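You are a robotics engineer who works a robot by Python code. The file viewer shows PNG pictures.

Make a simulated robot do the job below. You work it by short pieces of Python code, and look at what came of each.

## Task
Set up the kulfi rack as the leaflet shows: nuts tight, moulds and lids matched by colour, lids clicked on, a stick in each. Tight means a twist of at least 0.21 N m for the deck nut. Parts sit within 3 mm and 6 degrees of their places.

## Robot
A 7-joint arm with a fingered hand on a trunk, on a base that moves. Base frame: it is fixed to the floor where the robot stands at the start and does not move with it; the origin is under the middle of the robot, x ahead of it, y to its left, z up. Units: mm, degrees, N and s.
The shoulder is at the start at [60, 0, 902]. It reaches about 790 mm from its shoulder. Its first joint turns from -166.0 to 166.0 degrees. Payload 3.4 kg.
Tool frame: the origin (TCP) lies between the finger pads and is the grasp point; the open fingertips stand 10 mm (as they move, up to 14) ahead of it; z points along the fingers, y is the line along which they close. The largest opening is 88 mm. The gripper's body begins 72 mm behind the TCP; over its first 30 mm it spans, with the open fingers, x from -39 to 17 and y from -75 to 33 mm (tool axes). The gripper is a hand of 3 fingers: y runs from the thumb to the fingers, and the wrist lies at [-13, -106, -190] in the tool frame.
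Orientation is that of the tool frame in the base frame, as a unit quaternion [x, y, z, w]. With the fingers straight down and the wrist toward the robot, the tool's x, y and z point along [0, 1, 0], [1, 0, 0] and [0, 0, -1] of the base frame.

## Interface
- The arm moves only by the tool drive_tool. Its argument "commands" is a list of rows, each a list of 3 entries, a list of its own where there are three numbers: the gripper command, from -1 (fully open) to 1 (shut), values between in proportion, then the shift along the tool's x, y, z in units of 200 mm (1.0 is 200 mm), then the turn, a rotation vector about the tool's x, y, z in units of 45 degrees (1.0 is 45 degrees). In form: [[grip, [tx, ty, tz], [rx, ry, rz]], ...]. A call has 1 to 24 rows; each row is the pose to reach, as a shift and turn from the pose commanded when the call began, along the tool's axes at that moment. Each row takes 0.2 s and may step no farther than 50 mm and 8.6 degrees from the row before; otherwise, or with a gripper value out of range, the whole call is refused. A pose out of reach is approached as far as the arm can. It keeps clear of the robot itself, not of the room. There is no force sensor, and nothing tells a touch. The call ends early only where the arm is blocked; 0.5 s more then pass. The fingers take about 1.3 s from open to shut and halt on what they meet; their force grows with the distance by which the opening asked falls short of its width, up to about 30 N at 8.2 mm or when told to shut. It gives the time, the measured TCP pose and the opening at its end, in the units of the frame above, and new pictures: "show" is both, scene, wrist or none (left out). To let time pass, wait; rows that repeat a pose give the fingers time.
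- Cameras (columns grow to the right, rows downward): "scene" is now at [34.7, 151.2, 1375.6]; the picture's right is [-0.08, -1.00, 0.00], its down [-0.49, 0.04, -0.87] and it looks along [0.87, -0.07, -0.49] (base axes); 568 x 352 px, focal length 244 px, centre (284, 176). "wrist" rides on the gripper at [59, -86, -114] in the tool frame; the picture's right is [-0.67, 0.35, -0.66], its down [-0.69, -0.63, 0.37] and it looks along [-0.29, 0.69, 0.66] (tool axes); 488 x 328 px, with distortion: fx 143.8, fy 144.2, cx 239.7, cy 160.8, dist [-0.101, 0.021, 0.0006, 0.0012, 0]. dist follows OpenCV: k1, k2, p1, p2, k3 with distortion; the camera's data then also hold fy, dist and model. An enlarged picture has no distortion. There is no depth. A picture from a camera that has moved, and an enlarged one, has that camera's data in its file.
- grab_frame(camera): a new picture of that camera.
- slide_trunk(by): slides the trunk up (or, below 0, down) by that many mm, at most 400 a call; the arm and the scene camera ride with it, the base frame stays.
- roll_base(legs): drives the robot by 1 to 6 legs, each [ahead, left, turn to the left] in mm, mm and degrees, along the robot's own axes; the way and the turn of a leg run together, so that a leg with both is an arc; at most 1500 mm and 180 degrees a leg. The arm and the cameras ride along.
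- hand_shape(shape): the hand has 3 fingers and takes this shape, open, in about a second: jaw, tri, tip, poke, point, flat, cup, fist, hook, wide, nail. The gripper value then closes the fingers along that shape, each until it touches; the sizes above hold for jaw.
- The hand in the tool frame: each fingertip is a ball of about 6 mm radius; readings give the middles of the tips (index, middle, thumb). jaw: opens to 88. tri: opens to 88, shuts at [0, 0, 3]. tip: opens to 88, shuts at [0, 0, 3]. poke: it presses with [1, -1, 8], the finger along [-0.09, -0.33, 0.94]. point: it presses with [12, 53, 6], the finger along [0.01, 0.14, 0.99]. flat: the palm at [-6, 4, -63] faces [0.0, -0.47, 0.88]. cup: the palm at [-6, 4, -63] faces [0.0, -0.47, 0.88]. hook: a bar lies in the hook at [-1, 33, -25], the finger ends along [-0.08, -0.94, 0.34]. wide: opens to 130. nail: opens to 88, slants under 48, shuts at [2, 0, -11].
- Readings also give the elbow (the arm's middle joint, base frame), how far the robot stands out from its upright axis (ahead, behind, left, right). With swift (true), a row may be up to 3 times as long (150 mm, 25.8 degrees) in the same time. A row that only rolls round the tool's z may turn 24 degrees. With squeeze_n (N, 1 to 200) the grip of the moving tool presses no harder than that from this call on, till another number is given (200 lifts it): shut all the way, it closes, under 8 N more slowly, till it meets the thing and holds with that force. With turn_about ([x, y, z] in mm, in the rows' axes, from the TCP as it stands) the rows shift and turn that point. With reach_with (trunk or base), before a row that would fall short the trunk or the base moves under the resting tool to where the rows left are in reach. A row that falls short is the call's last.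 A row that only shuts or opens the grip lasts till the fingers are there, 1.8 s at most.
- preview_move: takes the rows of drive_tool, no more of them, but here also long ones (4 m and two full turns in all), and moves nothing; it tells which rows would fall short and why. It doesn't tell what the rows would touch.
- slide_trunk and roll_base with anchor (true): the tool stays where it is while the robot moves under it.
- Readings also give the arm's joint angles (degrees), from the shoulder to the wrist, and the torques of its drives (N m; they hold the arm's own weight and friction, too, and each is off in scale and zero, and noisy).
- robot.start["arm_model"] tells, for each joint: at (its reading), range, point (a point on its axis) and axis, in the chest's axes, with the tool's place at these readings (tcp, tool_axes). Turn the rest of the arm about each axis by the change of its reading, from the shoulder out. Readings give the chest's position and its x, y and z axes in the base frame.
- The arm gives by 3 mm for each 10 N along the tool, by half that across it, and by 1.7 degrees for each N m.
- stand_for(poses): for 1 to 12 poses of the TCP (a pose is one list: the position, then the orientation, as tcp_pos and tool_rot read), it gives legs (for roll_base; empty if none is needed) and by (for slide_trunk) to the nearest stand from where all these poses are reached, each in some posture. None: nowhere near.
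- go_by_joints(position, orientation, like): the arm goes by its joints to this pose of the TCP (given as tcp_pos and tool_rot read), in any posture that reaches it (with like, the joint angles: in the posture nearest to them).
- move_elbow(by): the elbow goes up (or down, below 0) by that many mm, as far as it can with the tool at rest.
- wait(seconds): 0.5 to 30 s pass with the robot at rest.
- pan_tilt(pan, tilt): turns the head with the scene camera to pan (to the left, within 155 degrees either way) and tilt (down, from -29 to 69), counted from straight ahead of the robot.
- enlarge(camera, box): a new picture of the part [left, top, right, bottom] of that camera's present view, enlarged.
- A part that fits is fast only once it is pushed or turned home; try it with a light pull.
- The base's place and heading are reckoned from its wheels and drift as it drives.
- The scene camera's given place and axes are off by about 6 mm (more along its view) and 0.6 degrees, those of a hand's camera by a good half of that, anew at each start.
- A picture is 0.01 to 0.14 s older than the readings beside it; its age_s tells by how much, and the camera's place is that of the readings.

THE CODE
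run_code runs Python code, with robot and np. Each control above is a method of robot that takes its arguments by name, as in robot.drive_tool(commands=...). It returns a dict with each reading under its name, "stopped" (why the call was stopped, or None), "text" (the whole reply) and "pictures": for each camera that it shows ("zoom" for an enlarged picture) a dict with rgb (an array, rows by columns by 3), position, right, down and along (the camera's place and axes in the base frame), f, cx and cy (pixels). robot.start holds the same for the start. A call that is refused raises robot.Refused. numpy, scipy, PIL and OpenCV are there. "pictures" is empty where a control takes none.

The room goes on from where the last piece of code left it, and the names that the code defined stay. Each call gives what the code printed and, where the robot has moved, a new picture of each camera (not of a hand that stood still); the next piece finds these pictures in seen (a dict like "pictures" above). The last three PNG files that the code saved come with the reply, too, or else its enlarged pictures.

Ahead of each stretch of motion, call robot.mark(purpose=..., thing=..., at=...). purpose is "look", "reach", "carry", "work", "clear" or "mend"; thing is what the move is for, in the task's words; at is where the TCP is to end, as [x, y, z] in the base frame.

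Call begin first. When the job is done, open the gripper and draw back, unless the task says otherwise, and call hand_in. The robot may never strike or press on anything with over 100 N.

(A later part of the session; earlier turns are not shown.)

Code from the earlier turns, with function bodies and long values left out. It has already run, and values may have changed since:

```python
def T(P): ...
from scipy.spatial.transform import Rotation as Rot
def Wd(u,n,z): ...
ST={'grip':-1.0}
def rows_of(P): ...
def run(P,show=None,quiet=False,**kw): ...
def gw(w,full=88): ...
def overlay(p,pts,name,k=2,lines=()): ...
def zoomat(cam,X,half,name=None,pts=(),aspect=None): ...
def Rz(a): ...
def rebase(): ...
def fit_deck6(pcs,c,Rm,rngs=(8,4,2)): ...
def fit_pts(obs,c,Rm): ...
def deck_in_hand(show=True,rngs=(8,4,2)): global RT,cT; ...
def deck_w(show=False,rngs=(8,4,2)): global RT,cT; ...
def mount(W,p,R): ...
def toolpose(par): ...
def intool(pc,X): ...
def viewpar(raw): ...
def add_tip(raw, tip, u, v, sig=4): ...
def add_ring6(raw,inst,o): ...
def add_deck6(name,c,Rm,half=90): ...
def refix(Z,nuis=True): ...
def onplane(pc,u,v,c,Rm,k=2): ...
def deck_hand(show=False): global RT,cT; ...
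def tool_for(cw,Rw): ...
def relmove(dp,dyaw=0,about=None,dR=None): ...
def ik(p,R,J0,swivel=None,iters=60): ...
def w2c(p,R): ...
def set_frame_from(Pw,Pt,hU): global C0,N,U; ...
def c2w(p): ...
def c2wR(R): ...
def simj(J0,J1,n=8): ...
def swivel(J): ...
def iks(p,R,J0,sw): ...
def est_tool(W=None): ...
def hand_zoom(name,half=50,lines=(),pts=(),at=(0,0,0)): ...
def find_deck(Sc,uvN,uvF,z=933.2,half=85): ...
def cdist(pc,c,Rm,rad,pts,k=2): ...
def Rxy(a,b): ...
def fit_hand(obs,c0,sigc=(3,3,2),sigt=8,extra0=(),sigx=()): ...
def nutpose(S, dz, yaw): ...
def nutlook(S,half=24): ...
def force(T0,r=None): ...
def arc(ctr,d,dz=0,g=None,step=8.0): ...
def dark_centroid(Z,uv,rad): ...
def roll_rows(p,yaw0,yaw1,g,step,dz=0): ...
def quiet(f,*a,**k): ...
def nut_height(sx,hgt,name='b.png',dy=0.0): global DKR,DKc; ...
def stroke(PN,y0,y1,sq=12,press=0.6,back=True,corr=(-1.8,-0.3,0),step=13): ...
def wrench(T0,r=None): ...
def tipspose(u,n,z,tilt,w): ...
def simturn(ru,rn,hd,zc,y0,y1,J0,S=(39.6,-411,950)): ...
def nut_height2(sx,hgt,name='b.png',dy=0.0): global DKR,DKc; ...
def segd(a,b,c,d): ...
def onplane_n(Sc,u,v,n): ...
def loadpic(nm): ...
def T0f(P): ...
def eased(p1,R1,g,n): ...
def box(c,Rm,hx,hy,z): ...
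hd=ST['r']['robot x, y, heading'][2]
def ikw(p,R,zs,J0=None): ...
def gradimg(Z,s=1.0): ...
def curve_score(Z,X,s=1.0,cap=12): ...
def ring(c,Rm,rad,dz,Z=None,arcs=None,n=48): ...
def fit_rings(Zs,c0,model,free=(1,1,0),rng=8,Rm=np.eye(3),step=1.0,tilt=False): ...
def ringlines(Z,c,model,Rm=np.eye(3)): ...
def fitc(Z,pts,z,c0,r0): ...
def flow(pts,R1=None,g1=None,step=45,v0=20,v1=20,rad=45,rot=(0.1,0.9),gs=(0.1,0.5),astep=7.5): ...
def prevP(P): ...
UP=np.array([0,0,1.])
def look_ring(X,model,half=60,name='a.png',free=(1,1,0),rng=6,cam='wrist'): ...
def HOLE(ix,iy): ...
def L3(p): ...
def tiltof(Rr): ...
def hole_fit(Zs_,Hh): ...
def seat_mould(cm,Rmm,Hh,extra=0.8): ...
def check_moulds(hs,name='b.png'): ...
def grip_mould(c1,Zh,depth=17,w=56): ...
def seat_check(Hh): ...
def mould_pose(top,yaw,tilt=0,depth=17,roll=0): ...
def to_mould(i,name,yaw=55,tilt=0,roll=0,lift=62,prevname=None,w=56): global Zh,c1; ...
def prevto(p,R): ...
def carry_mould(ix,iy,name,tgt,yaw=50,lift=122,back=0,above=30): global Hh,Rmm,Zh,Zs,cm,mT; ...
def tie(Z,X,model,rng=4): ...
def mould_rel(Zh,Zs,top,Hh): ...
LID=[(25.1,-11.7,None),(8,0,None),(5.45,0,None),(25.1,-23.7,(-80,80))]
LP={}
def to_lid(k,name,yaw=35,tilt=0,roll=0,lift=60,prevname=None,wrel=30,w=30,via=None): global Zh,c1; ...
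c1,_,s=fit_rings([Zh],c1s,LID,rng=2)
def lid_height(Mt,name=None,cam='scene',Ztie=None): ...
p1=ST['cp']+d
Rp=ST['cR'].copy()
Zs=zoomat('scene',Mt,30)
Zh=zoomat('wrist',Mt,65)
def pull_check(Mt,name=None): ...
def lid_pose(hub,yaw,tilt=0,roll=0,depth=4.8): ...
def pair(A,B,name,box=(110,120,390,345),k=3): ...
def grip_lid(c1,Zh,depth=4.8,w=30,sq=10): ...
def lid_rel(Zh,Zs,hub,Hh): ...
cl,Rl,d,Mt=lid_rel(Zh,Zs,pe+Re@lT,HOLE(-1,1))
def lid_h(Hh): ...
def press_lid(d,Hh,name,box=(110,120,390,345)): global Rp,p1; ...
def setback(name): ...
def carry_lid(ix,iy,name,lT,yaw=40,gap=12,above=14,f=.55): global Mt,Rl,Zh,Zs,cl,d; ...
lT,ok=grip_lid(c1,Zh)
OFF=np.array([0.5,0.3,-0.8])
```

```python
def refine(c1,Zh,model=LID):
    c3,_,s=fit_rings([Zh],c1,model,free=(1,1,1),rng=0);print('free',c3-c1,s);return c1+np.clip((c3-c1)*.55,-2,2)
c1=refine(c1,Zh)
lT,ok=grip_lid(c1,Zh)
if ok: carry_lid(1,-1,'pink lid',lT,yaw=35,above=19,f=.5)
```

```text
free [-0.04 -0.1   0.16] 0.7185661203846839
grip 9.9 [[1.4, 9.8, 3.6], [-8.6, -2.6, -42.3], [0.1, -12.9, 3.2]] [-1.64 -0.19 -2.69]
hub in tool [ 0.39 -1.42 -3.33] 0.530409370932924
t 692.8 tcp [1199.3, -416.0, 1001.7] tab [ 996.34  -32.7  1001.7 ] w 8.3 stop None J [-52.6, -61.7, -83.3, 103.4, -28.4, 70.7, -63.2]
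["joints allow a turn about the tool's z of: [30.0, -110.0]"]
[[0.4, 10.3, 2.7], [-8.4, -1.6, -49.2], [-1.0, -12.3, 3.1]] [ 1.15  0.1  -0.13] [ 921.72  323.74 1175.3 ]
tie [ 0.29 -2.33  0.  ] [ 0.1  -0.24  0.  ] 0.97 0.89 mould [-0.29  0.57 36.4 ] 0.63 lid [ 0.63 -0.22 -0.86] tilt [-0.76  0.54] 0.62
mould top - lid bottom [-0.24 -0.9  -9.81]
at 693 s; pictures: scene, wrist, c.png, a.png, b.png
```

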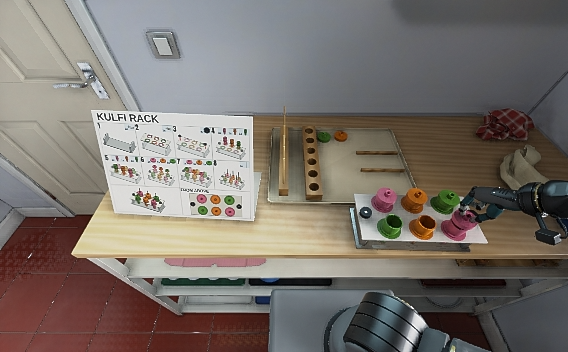

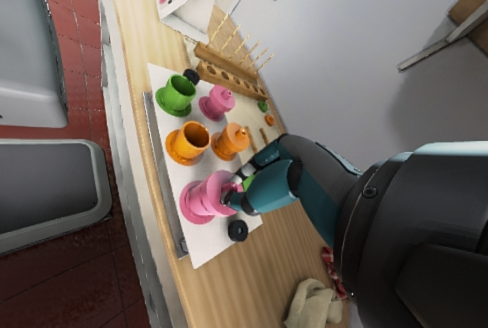

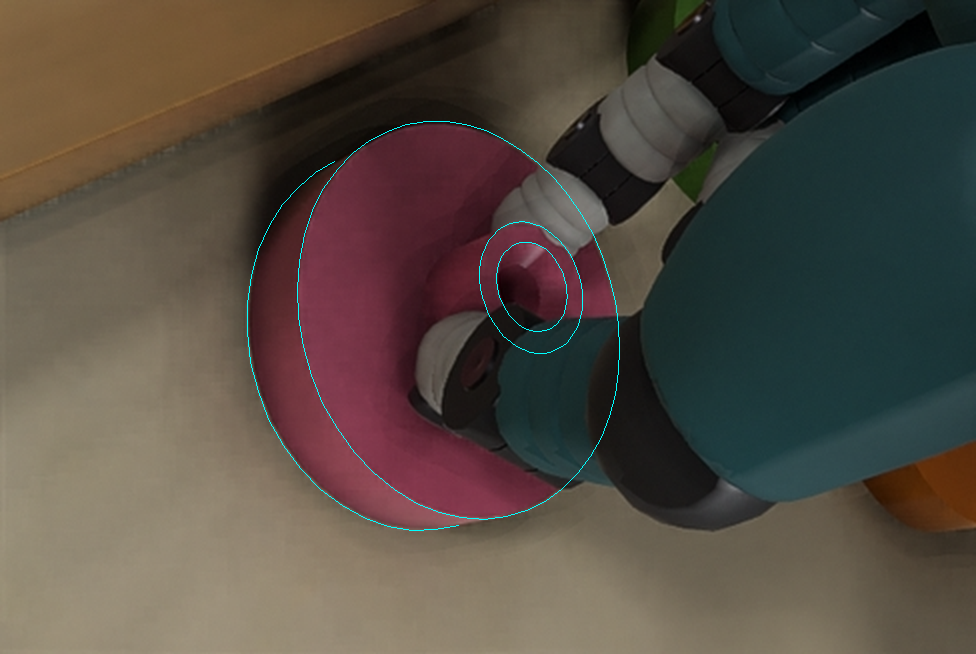

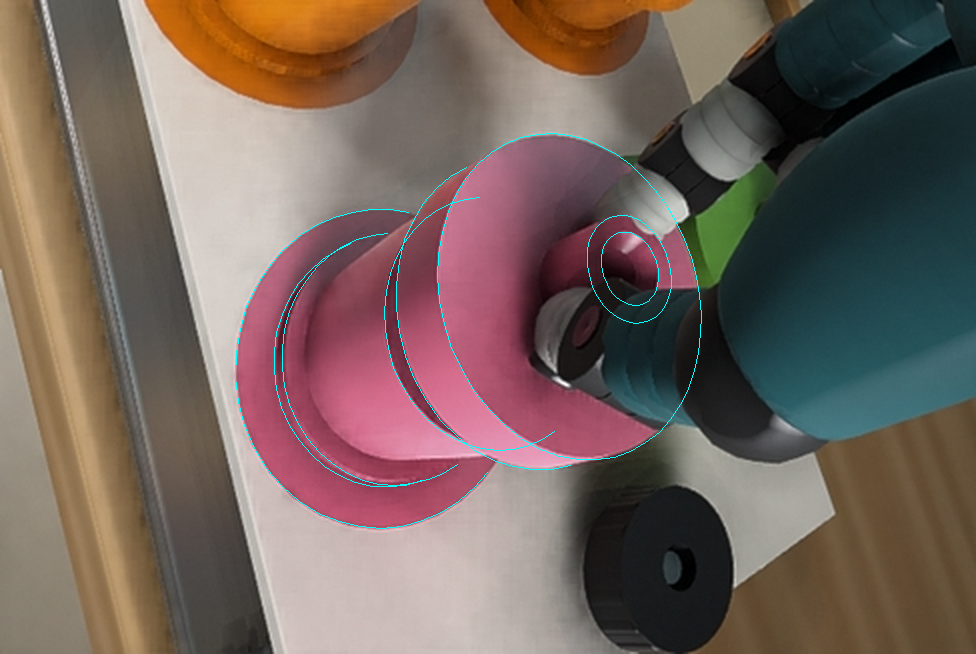

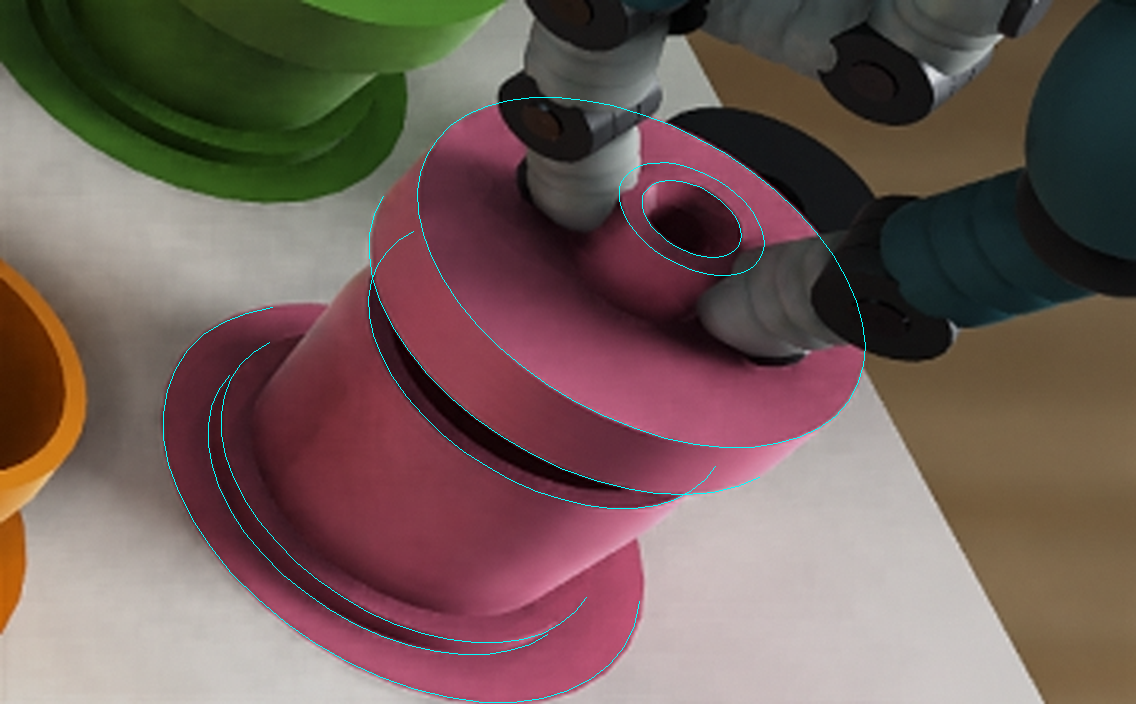

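```python
press_lid(d,HOLE(1,-1),'pink lid',box=(75,125,355,350))
```

```text
lid rel [-1.1   1.42 16.6 ] tilt [-0.76  0.38] 0.6
press [  0.57   3.36 -23.3 ] [[0.9, 8.8, 2.4], [-8.4, -1.6, -49.2], [-1.5, -12.8, 2.2]]
  lid rel [-0.66  0.96 15.07] tilt [-0.11  0.13] 0.6
  lid rel [-1.1   1.11 19.74] tilt [-0.74  0.83] 0.57
at 696 s; pictures: scene, wrist, a.png
```

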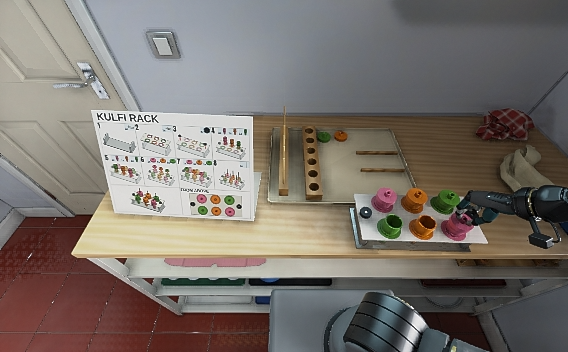

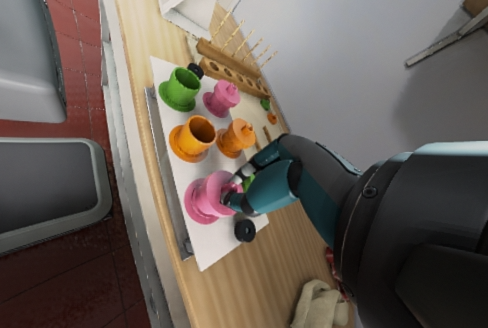

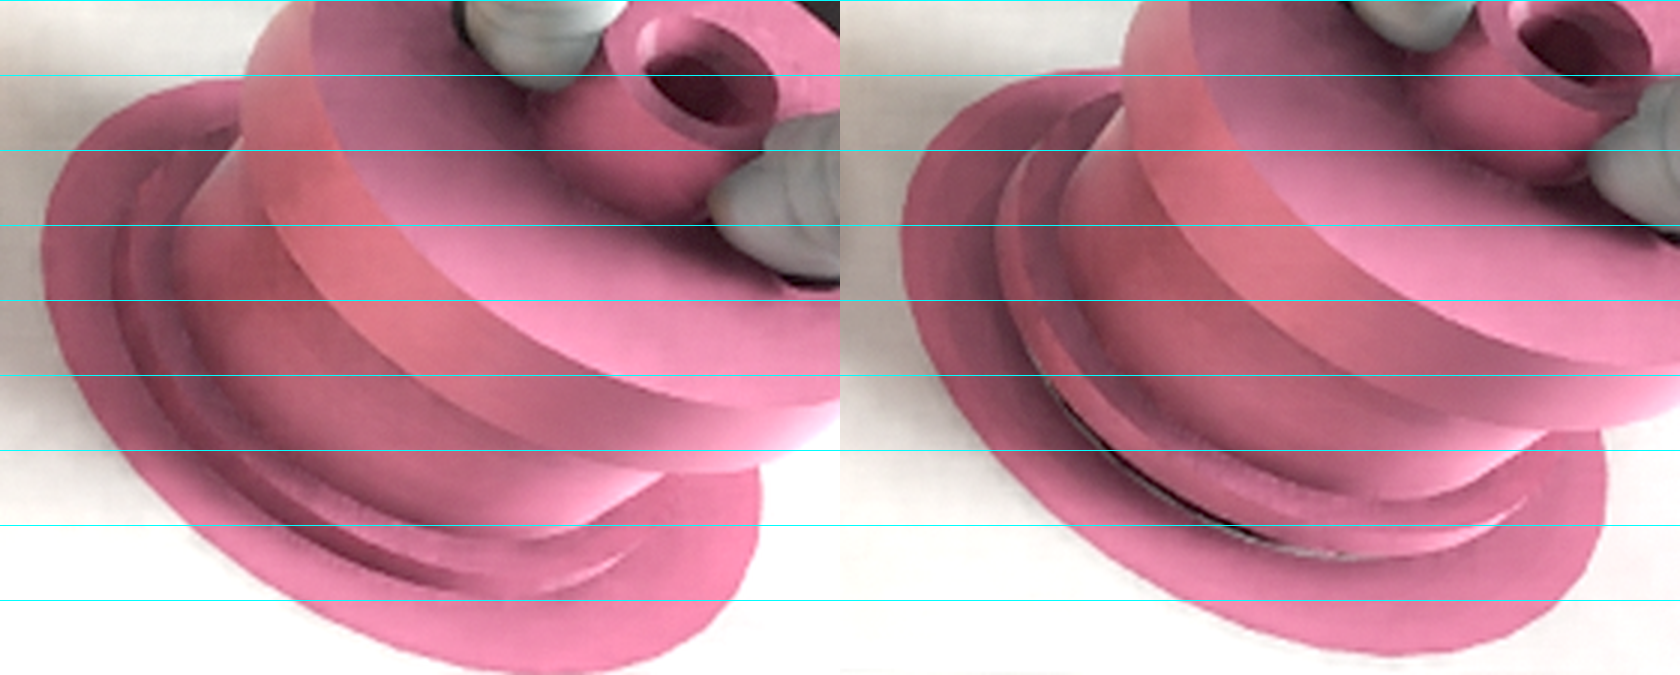

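```python
setback('pink lid')
def to_lid(k,name,yaw=35,tilt=0,roll=0,lift=60,prevname=None,wrel=30,w=30,via=None,aph=95):
    global c1,Zh
    pg,Rg=lid_pose(LP[k],yaw,tilt,roll);pg=pg+OFF
    p0=ST['cp'].copy();top=p0+UP*lift
    pts=[top]+([via] if via is not None else [])+[pg+UP*aph,pg+UP*27]
    g0=ST['grip'];ST['grip']=gw(wrel)
    P=flow(pts,Rg,gw(w),v0=16,v1=16,rad=[min(32,lift*.55)]+[50]*(via is not None)+[45],rot=(.2,.8),gs=(.3,0));ST['grip']=g0
    t=robot.preview_move(commands=rows_of(P[:23]+[(pg,Rg,gw(w))]))['text']
    if 'every row' not in t: print(t);return False
    robot.mark(purpose='clear',thing=prevname,at=L3(p0+UP*min(lift,45)))
    run([(p0,ST['cR'],gw(wrel))],quiet=True)
    robot.mark(purpose='reach',thing=name,at=L3(pg-OFF))
    run(P);print(ST['r']['fingertips'],T(ST['r']['elbow']))
    c1,s,Zh=look_ring(LP[k],LID,half=55);print(c1-LP[k],s,intool(Zh,c1),ST['cp']-est_tool()[0]);return True
to_lid('o2','orange lid',yaw=2,tilt=7,prevname='pink lid',wrel=30,lift=40,via=Wd(910,-210,1020),aph=65)
```

```text
t 702.8 tcp [1077.2, 49.4, 914.9] tab [ 786.6  -465.73  914.9 ] w 29.8 stop None J [-152.0, -72.0, -124.3, 42.7, -57.1, 38.4, 7.1]
["joints allow a turn about the tool's z of: [40.0, -20.0]"]
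[[-0.6, 21.6, 3.0], [-7.5, -3.6, -39.9], [-0.1, -22.6, 2.1]] [ 814.42  -23.88 1114.7 ]
[-0.49  1.29  0.  ] 0.680339629104312 [-0.03 -2.6  25.14] [ 0.74 -0.65 -0.76]
at 703 s; pictures: scene, wrist, a.png
```

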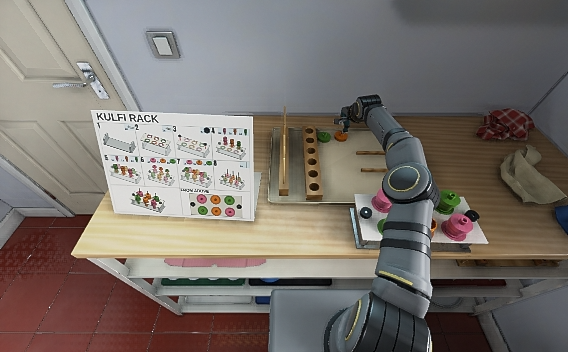

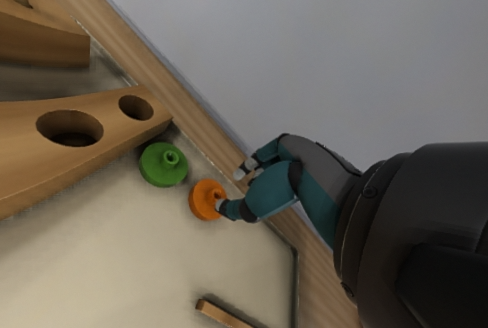

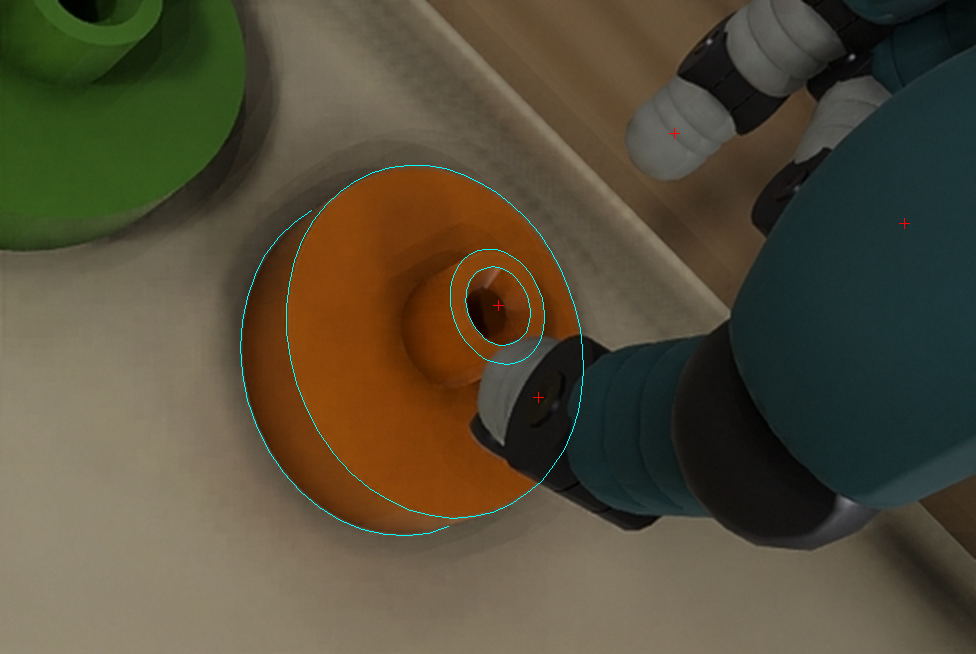

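```python
c1=refine(c1,Zh)
lT,ok=grip_lid(c1,Zh,depth=4.1)
if ok: carry_lid(0,-1,'orange lid',lT,yaw=30,above=19,f=.55)
```

```text
free [ 0.56  0.72 -1.16] 0.7049849968843586
grip 10.2 [[1.2, 8.1, 2.7], [-7.1, -2.5, -41.8], [0.4, -13.0, 2.1]] [-1.25 -0.37 -1.86]
hub in tool [ 0.35 -0.66 -0.14] 0.562140746308778
t 709.2 tcp [1121.4, -399.8, 1006.1] tab [ 916.78  -33.54 1006.1 ] w 9.0 stop None J [-41.5, -68.4, -72.4, 123.7, -30.6, 59.9, -49.1]
["joints allow a turn about the tool's z of: [0.0, -150.0]"]
[[0.1, 9.3, 4.1], [-6.9, -2.4, -49.1], [0.4, -13.0, 2.1]] [ 0.03  1.3  -1.26] [ 904.67  371.23 1156.2 ]
tie [ 0.89 -0.13  0.  ] [0.19 0.05 0.  ] 0.95 0.96 mould [ 0.22  0.27 36.4 ] 0.74 lid [0.14 0.28 0.44] tilt [-0.44 -1.22] 0.66
mould top - lid bottom [  0.41  -0.15 -12.84]
at 709 s; pictures: scene, wrist, c.png, a.png, b.png
```

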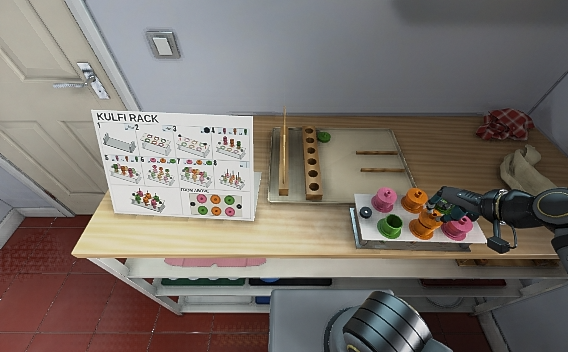

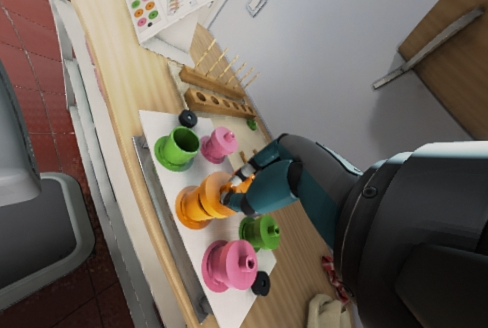

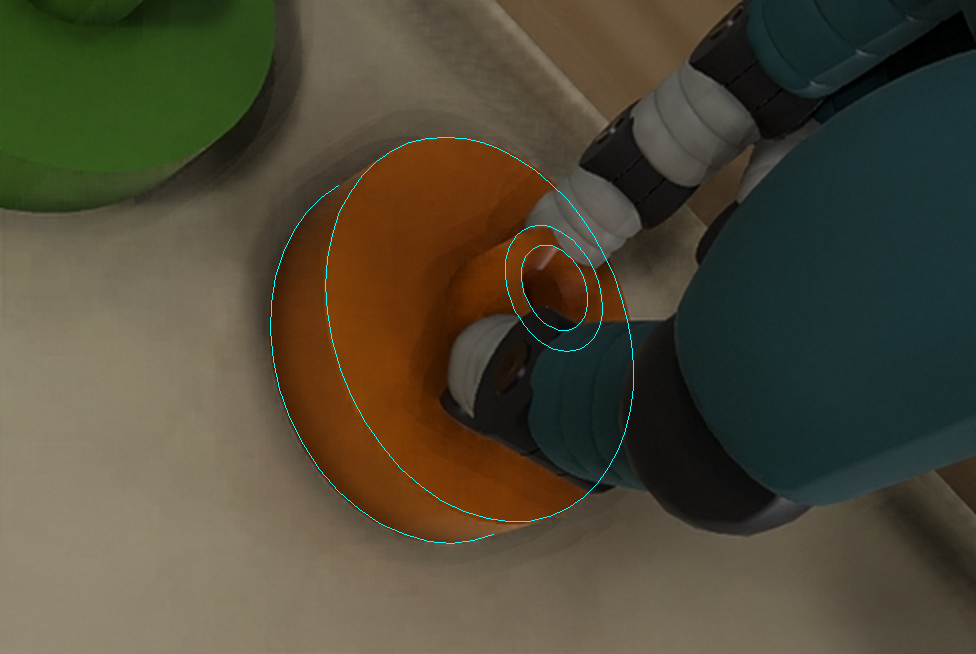

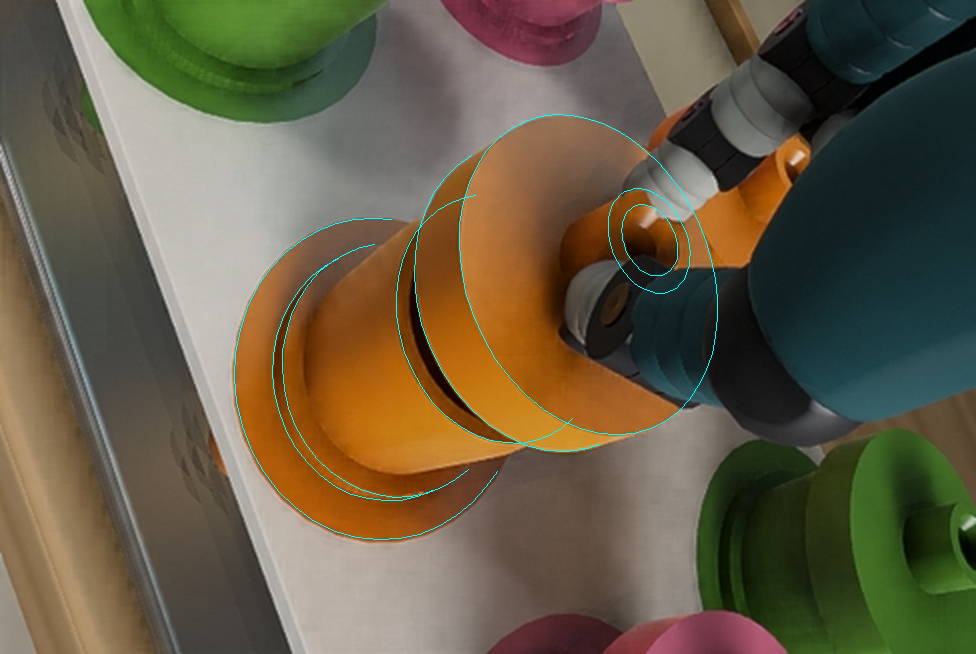

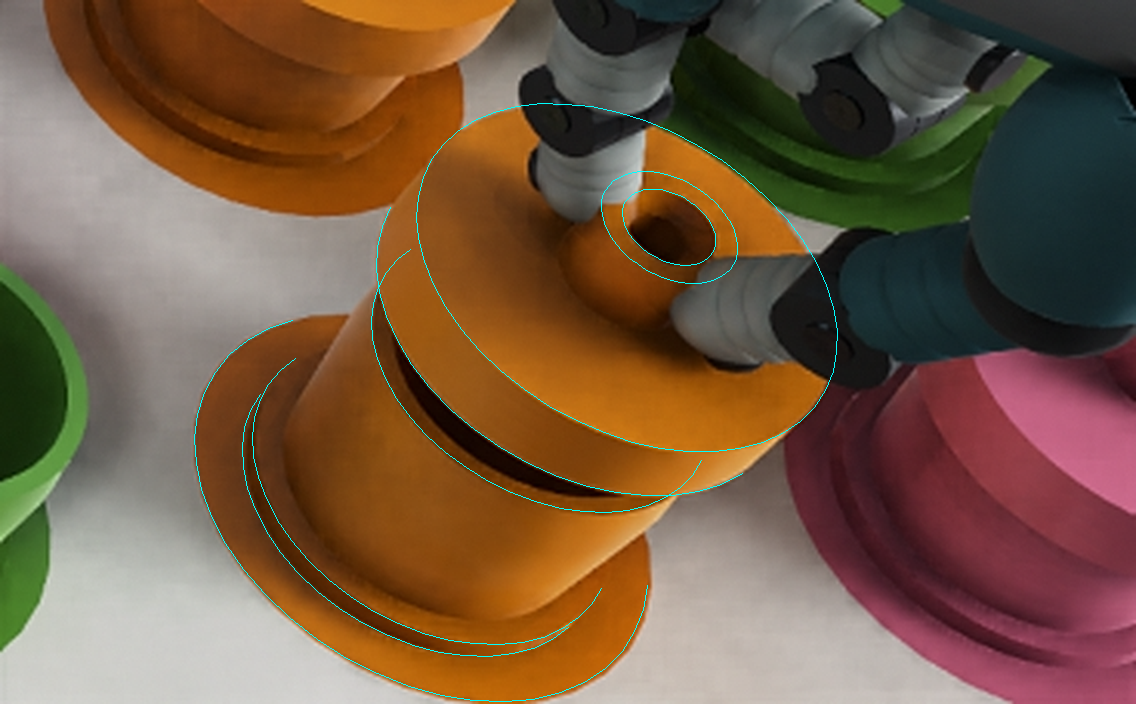

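```python
press_lid(d-UP*0.5,HOLE(0,-1),'orange lid',box=(85,125,365,350))
```

```text
lid rel [-0.53  0.08 15.87] tilt [ 0.49 -1.14] 0.63
press [  6.05   2.82 -25.92] [[0.0, 11.2, 3.9], [-6.9, -2.4, -49.1], [-0.1, -10.8, 2.2]]
  lid rel [-0.44  1.06 14.71] tilt [ 0.27 -0.2 ] 0.61
  lid rel [-0.44  1.3  18.13] tilt [ 0.76 -0.46] 0.62
at 712 s; pictures: scene, wrist, a.png
```

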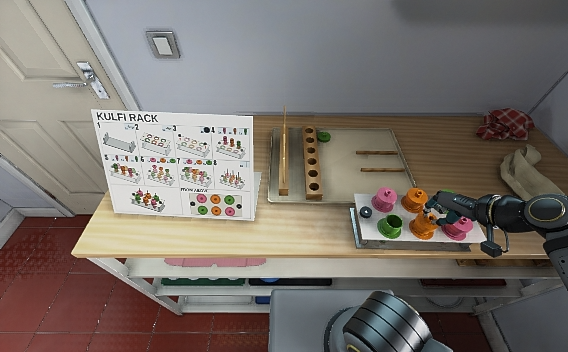

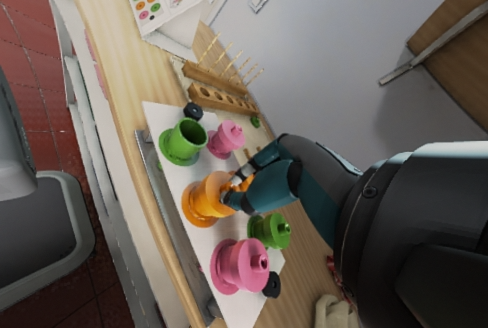

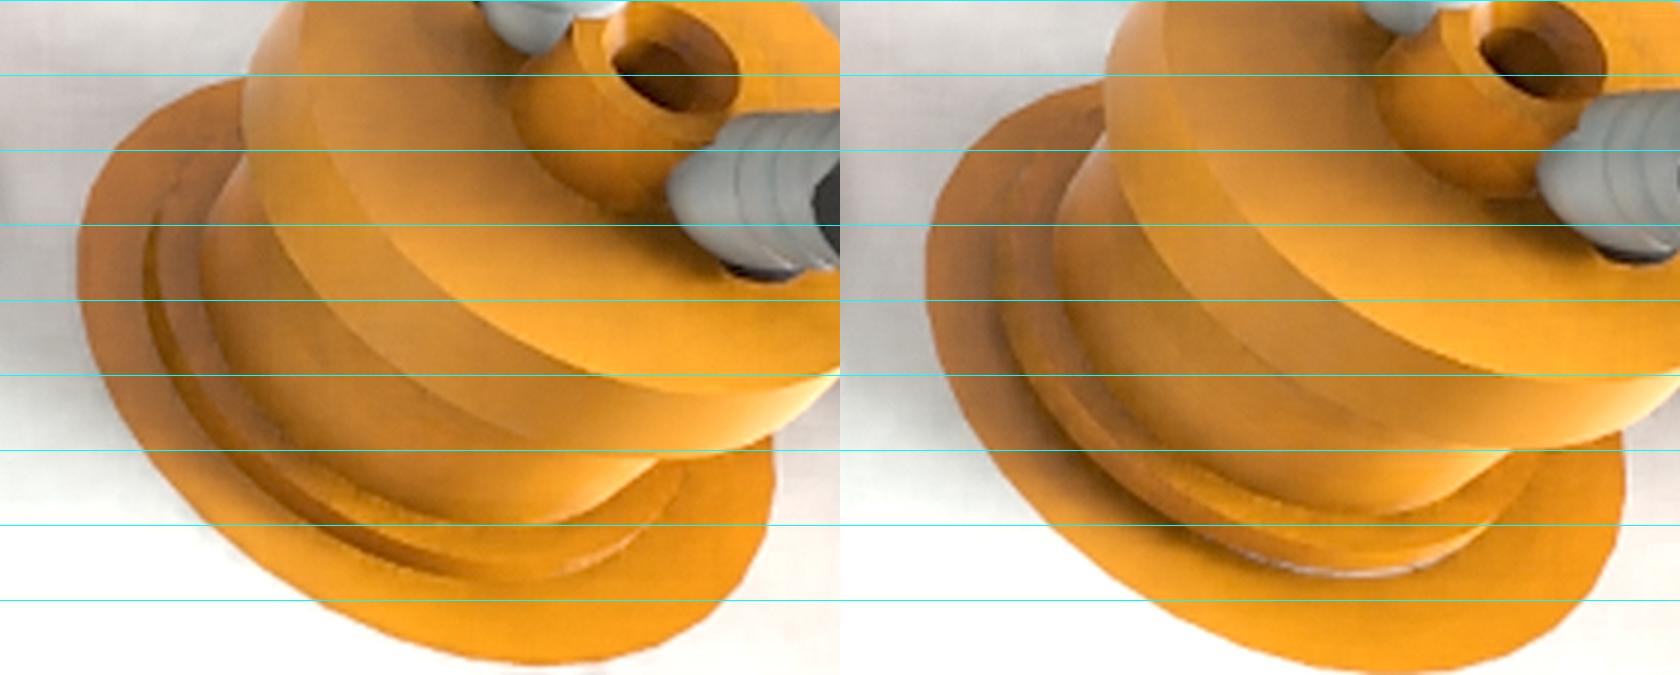

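```python
setback('orange lid')
to_lid('g2','green lid',yaw=5,tilt=7,prevname='orange lid',wrel=30,lift=40,via=Wd(835,-210,1020),aph=65)
```

```text
t 718.8 tcp [1012.2, 55.0, 916.2] tab [ 721.74 -458.66  916.2 ] w 31.6 stop None J [-154.6, -69.5, -123.4, 50.0, -63.7, 37.2, 16.5]
["joints allow a turn about the tool's z of: [40.0, -30.0]"]
[[-0.2, 21.1, 3.3], [-6.7, -4.4, -40.1], [0.0, -21.1, 2.5]] [ 804.58  -27.24 1125.5 ]
[-0.11  1.32  0.  ] 0.6819487951601702 [ 0.69 -2.75 25.81] [-0.28 -0.07 -1.75]
at 719 s; pictures: scene, wrist, a.png
```

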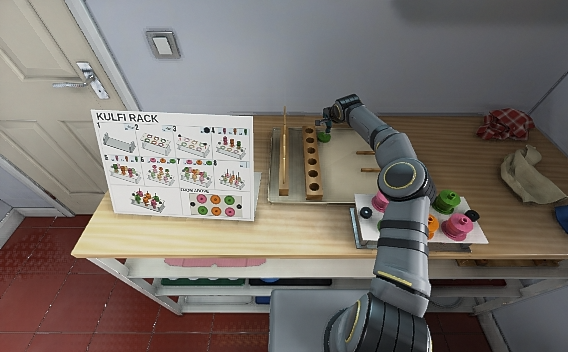

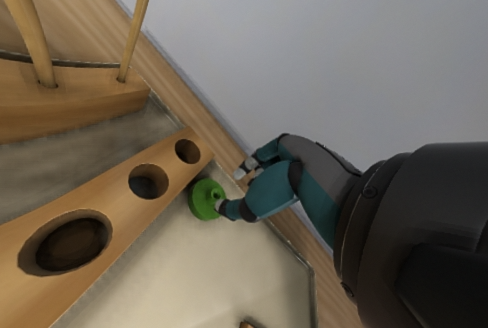

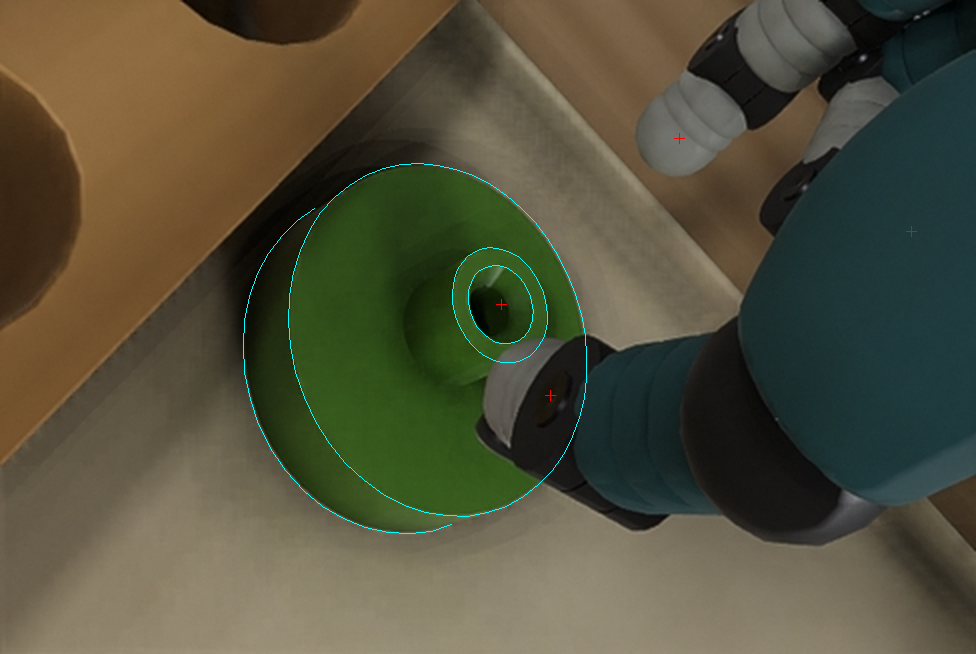

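```python
c1=refine(c1,Zh)
lT,ok=grip_lid(c1,Zh,depth=4.3)
if ok: carry_lid(-1,-1,'green lid',lT,yaw=42,above=19,f=.55)
```

```text
free [ 0.55  0.8  -1.25] 0.7099562429654309
grip 13.8 [[0.1, 17.9, 4.0], [-7.2, -3.8, -38.6], [-0.1, -10.2, 3.3]] [-1.2   1.64 -2.09]
hub in tool [ 0.41  3.7  -1.37] 0.6110170988315033
t 724.7 tcp [1045.3, -383.4, 1004.5] tab [ 838.94  -34.93 1004.5 ] w 12.7 stop None J [-43.2, -67.7, -67.6, 132.5, -25.9, 59.1, -50.8]
["joints allow a turn about the tool's z of: [0.0, -150.0]"]
[[0.2, 14.9, 2.8], [-7.4, -2.5, -49.9], [1.1, -6.8, 2.5]] [-1.18 -0.55 -1.42] [ 905.27  363.37 1163.  ]
tie [ 0.88 -0.99  0.  ] [ 0.07 -0.15  0.  ] 0.98 0.79 mould [ 0.52 -0.67 36.4 ] 0.67 lid [-0.11  0.84 -0.28] tilt [ 3.68 -1.45] 0.61
mould top - lid bottom [  1.98  -3.69 -12.06]
at 725 s; pictures: scene, wrist, c.png, a.png, b.png
```

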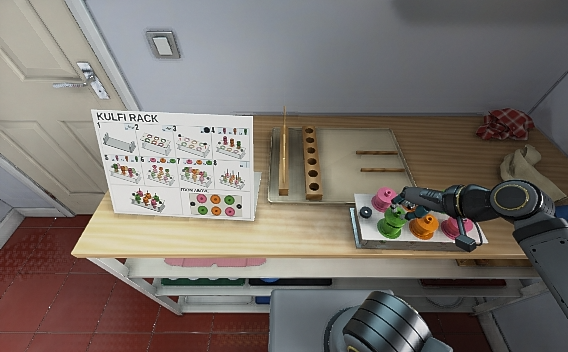

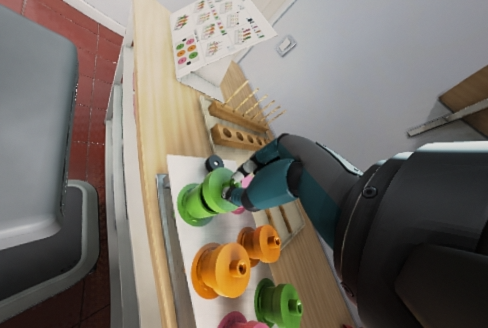

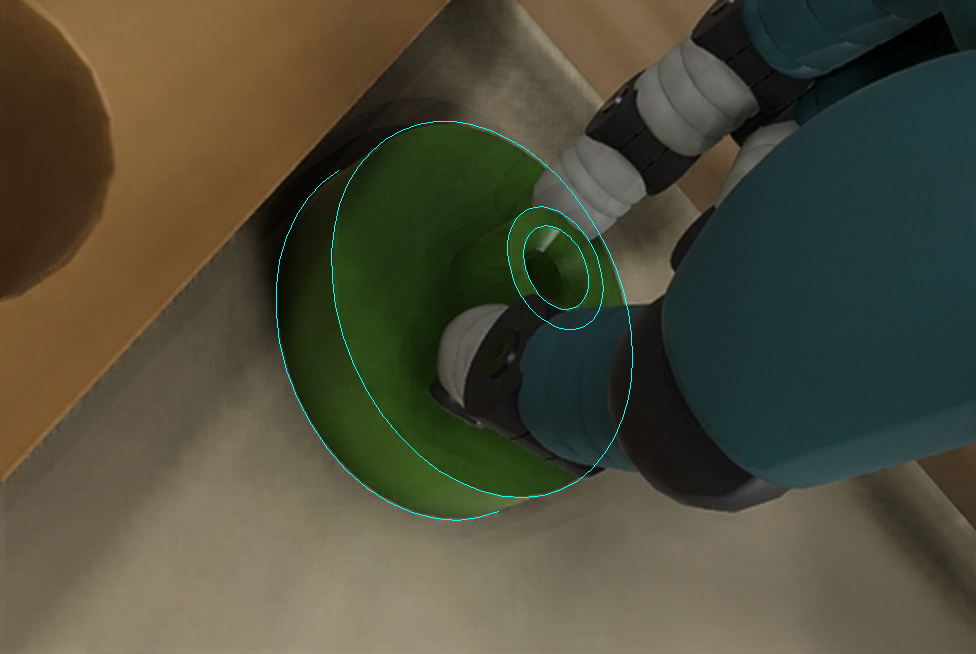

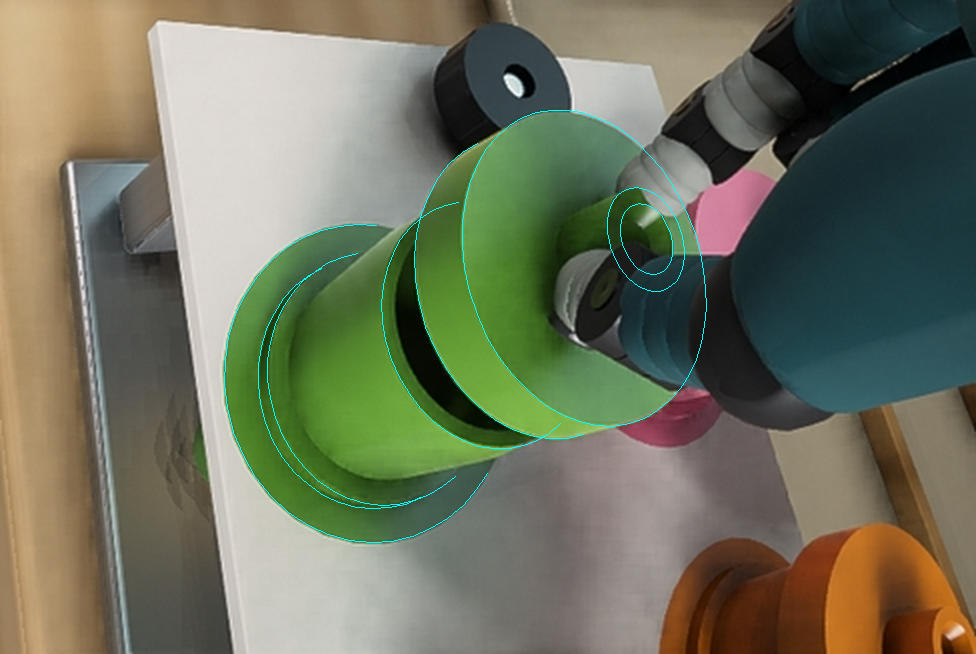

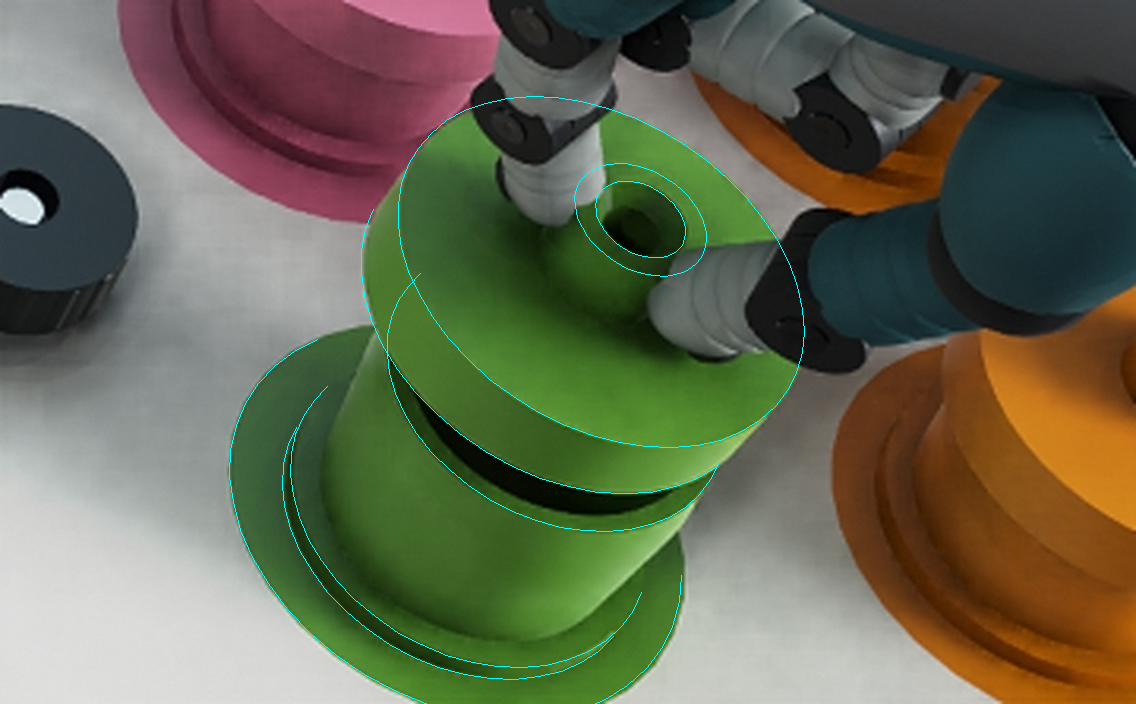

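```python
axv=np.cross(Rl[:,2],UP);Rc_=Rot.from_rotvec(axv*0.9).as_matrix();bot=cl+Rl@[0,0,-23.7]
pe,Re=est_tool();arm=pe-bot;dd=d+(Rc_@arm-arm);Rnew=Rc_@ST['cR'];print(dd)
t=robot.preview_move(commands=rows_of([(ST['cp']+dd,Rnew,1.0),(ST['cp']+dd-UP*19,Rnew,1.0)]))['text'];print(t)
def press_lid(d,Hh,name,box=(110,120,390,345),Rn=None):
    global p1,Rp
    p1=ST['cp']+d;Rp=ST['cR'].copy() if Rn is None else Rn;robot.mark(purpose='work',thing=name,at=L3(p1-UP*9.3))
    run([(p1+UP*6,Rp,1.0),(p1+UP*2.5,Rp,1.0),(p1-UP*1.0,Rp,1.0),(p1-UP*5,Rp,1.0),(p1-UP*8.5,Rp,1.0)],quiet=True);T1=np.array(ST['r']['joint torques'])
    hgt,Z=lid_h(Hh)
    if hgt>19: overlay(Z,[],'a.png');print('caught');return False
    r=run([(p1-UP*14,Rp,1.0),(p1-UP*18.5,Rp,1.0)],quiet=True);print('press',force(T1),r['fingertips']);h0,Z0=lid_h(Hh)
    r=run([(p1-UP*11,Rp,1.0),(p1-UP*4.0,Rp,1.0)],quiet=True);h1,Z1=lid_h(Hh)
    pair(Z0['rgb'],Z1['rgb'],'a.png',box);return True
if 'every row' in t: press_lid(dd,HOLE(-1,-1),'green lid',box=(100,125,380,350),Rn=Rnew)
```

```text
[  0.7   -3.18 -11.72]
every row is in reach
fingertips at the last pose, as now bent (base frame): [[1037.0, -374.0, 971.0], [1052.0, -389.0, 1022.0], [1047.0, -394.0, 970.0]]
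  lid rel [ 1.14 -0.34 15.79] tilt [0.58 0.01] 0.52
press [  3.84   3.1  -22.64] [[0.7, 16.0, 2.9], [-7.4, -2.5, -49.9], [0.0, -5.9, 2.0]]
  lid rel [ 0.57 -0.74 15.03] tilt [ 0.39 -0.07] 0.57
  lid rel [ 1.01  0.06 18.73] tilt [0.63 0.32] 0.52
at 728 s; pictures: scene, wrist, a.png
```

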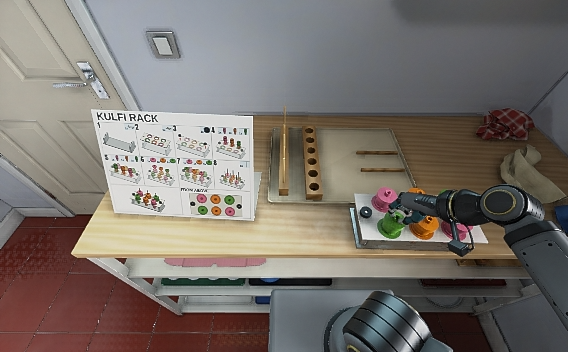

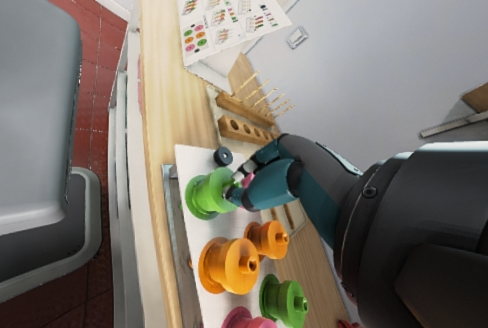

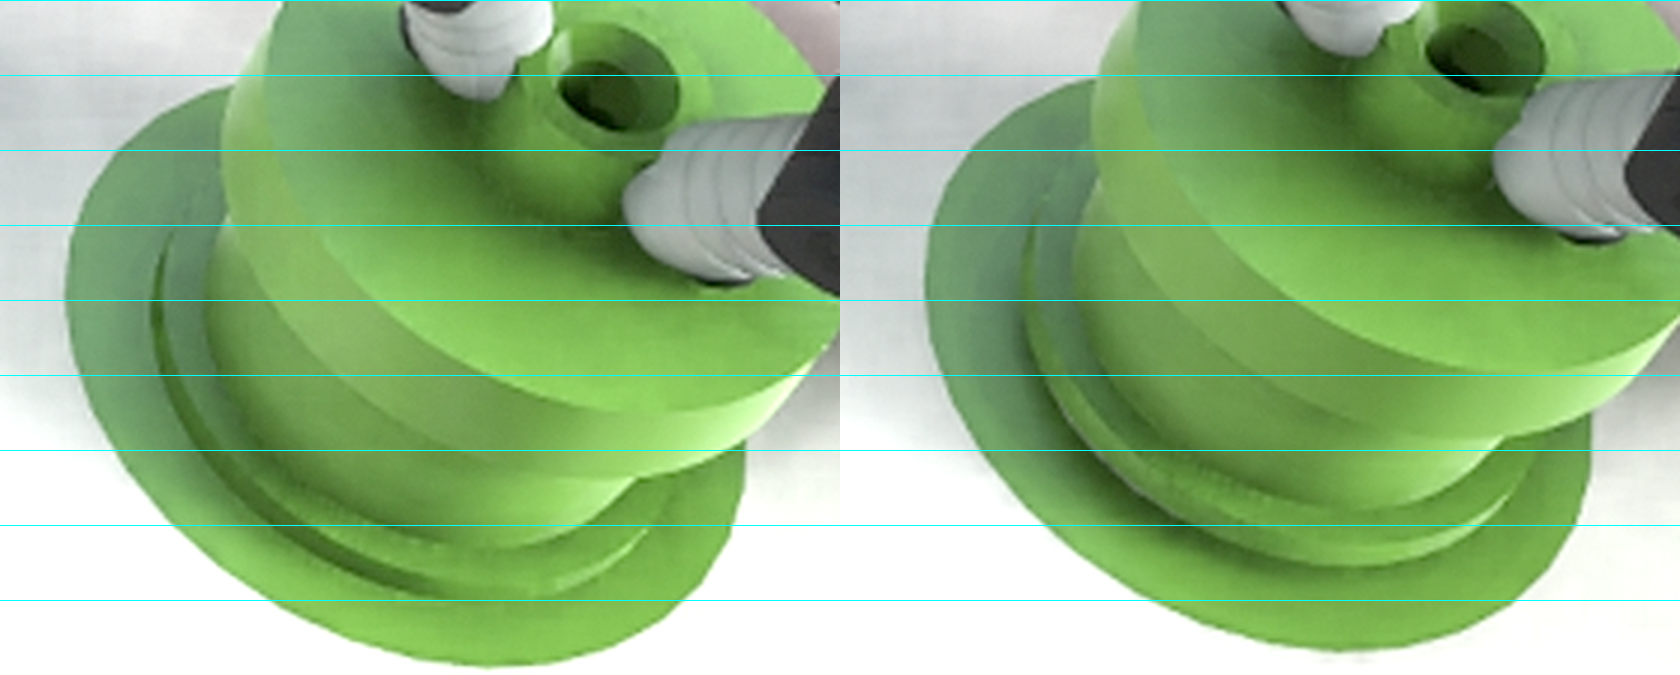

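```python
SG=[Wd(566,n,1009) for n in (-211,-261,-311,-361,-411,-461)]
Za=zoomat('scene',Wd(566,-320,965),62,'a.png',SG);Zb=zoomat('wrist',Wd(566,-330,965),45,'b.png',SG)
Zl=zoomat('scene',Wd(300,-165,945),62,'c.png')
```

```text
at 728 s; pictures: a.png, b.png, c.png
```

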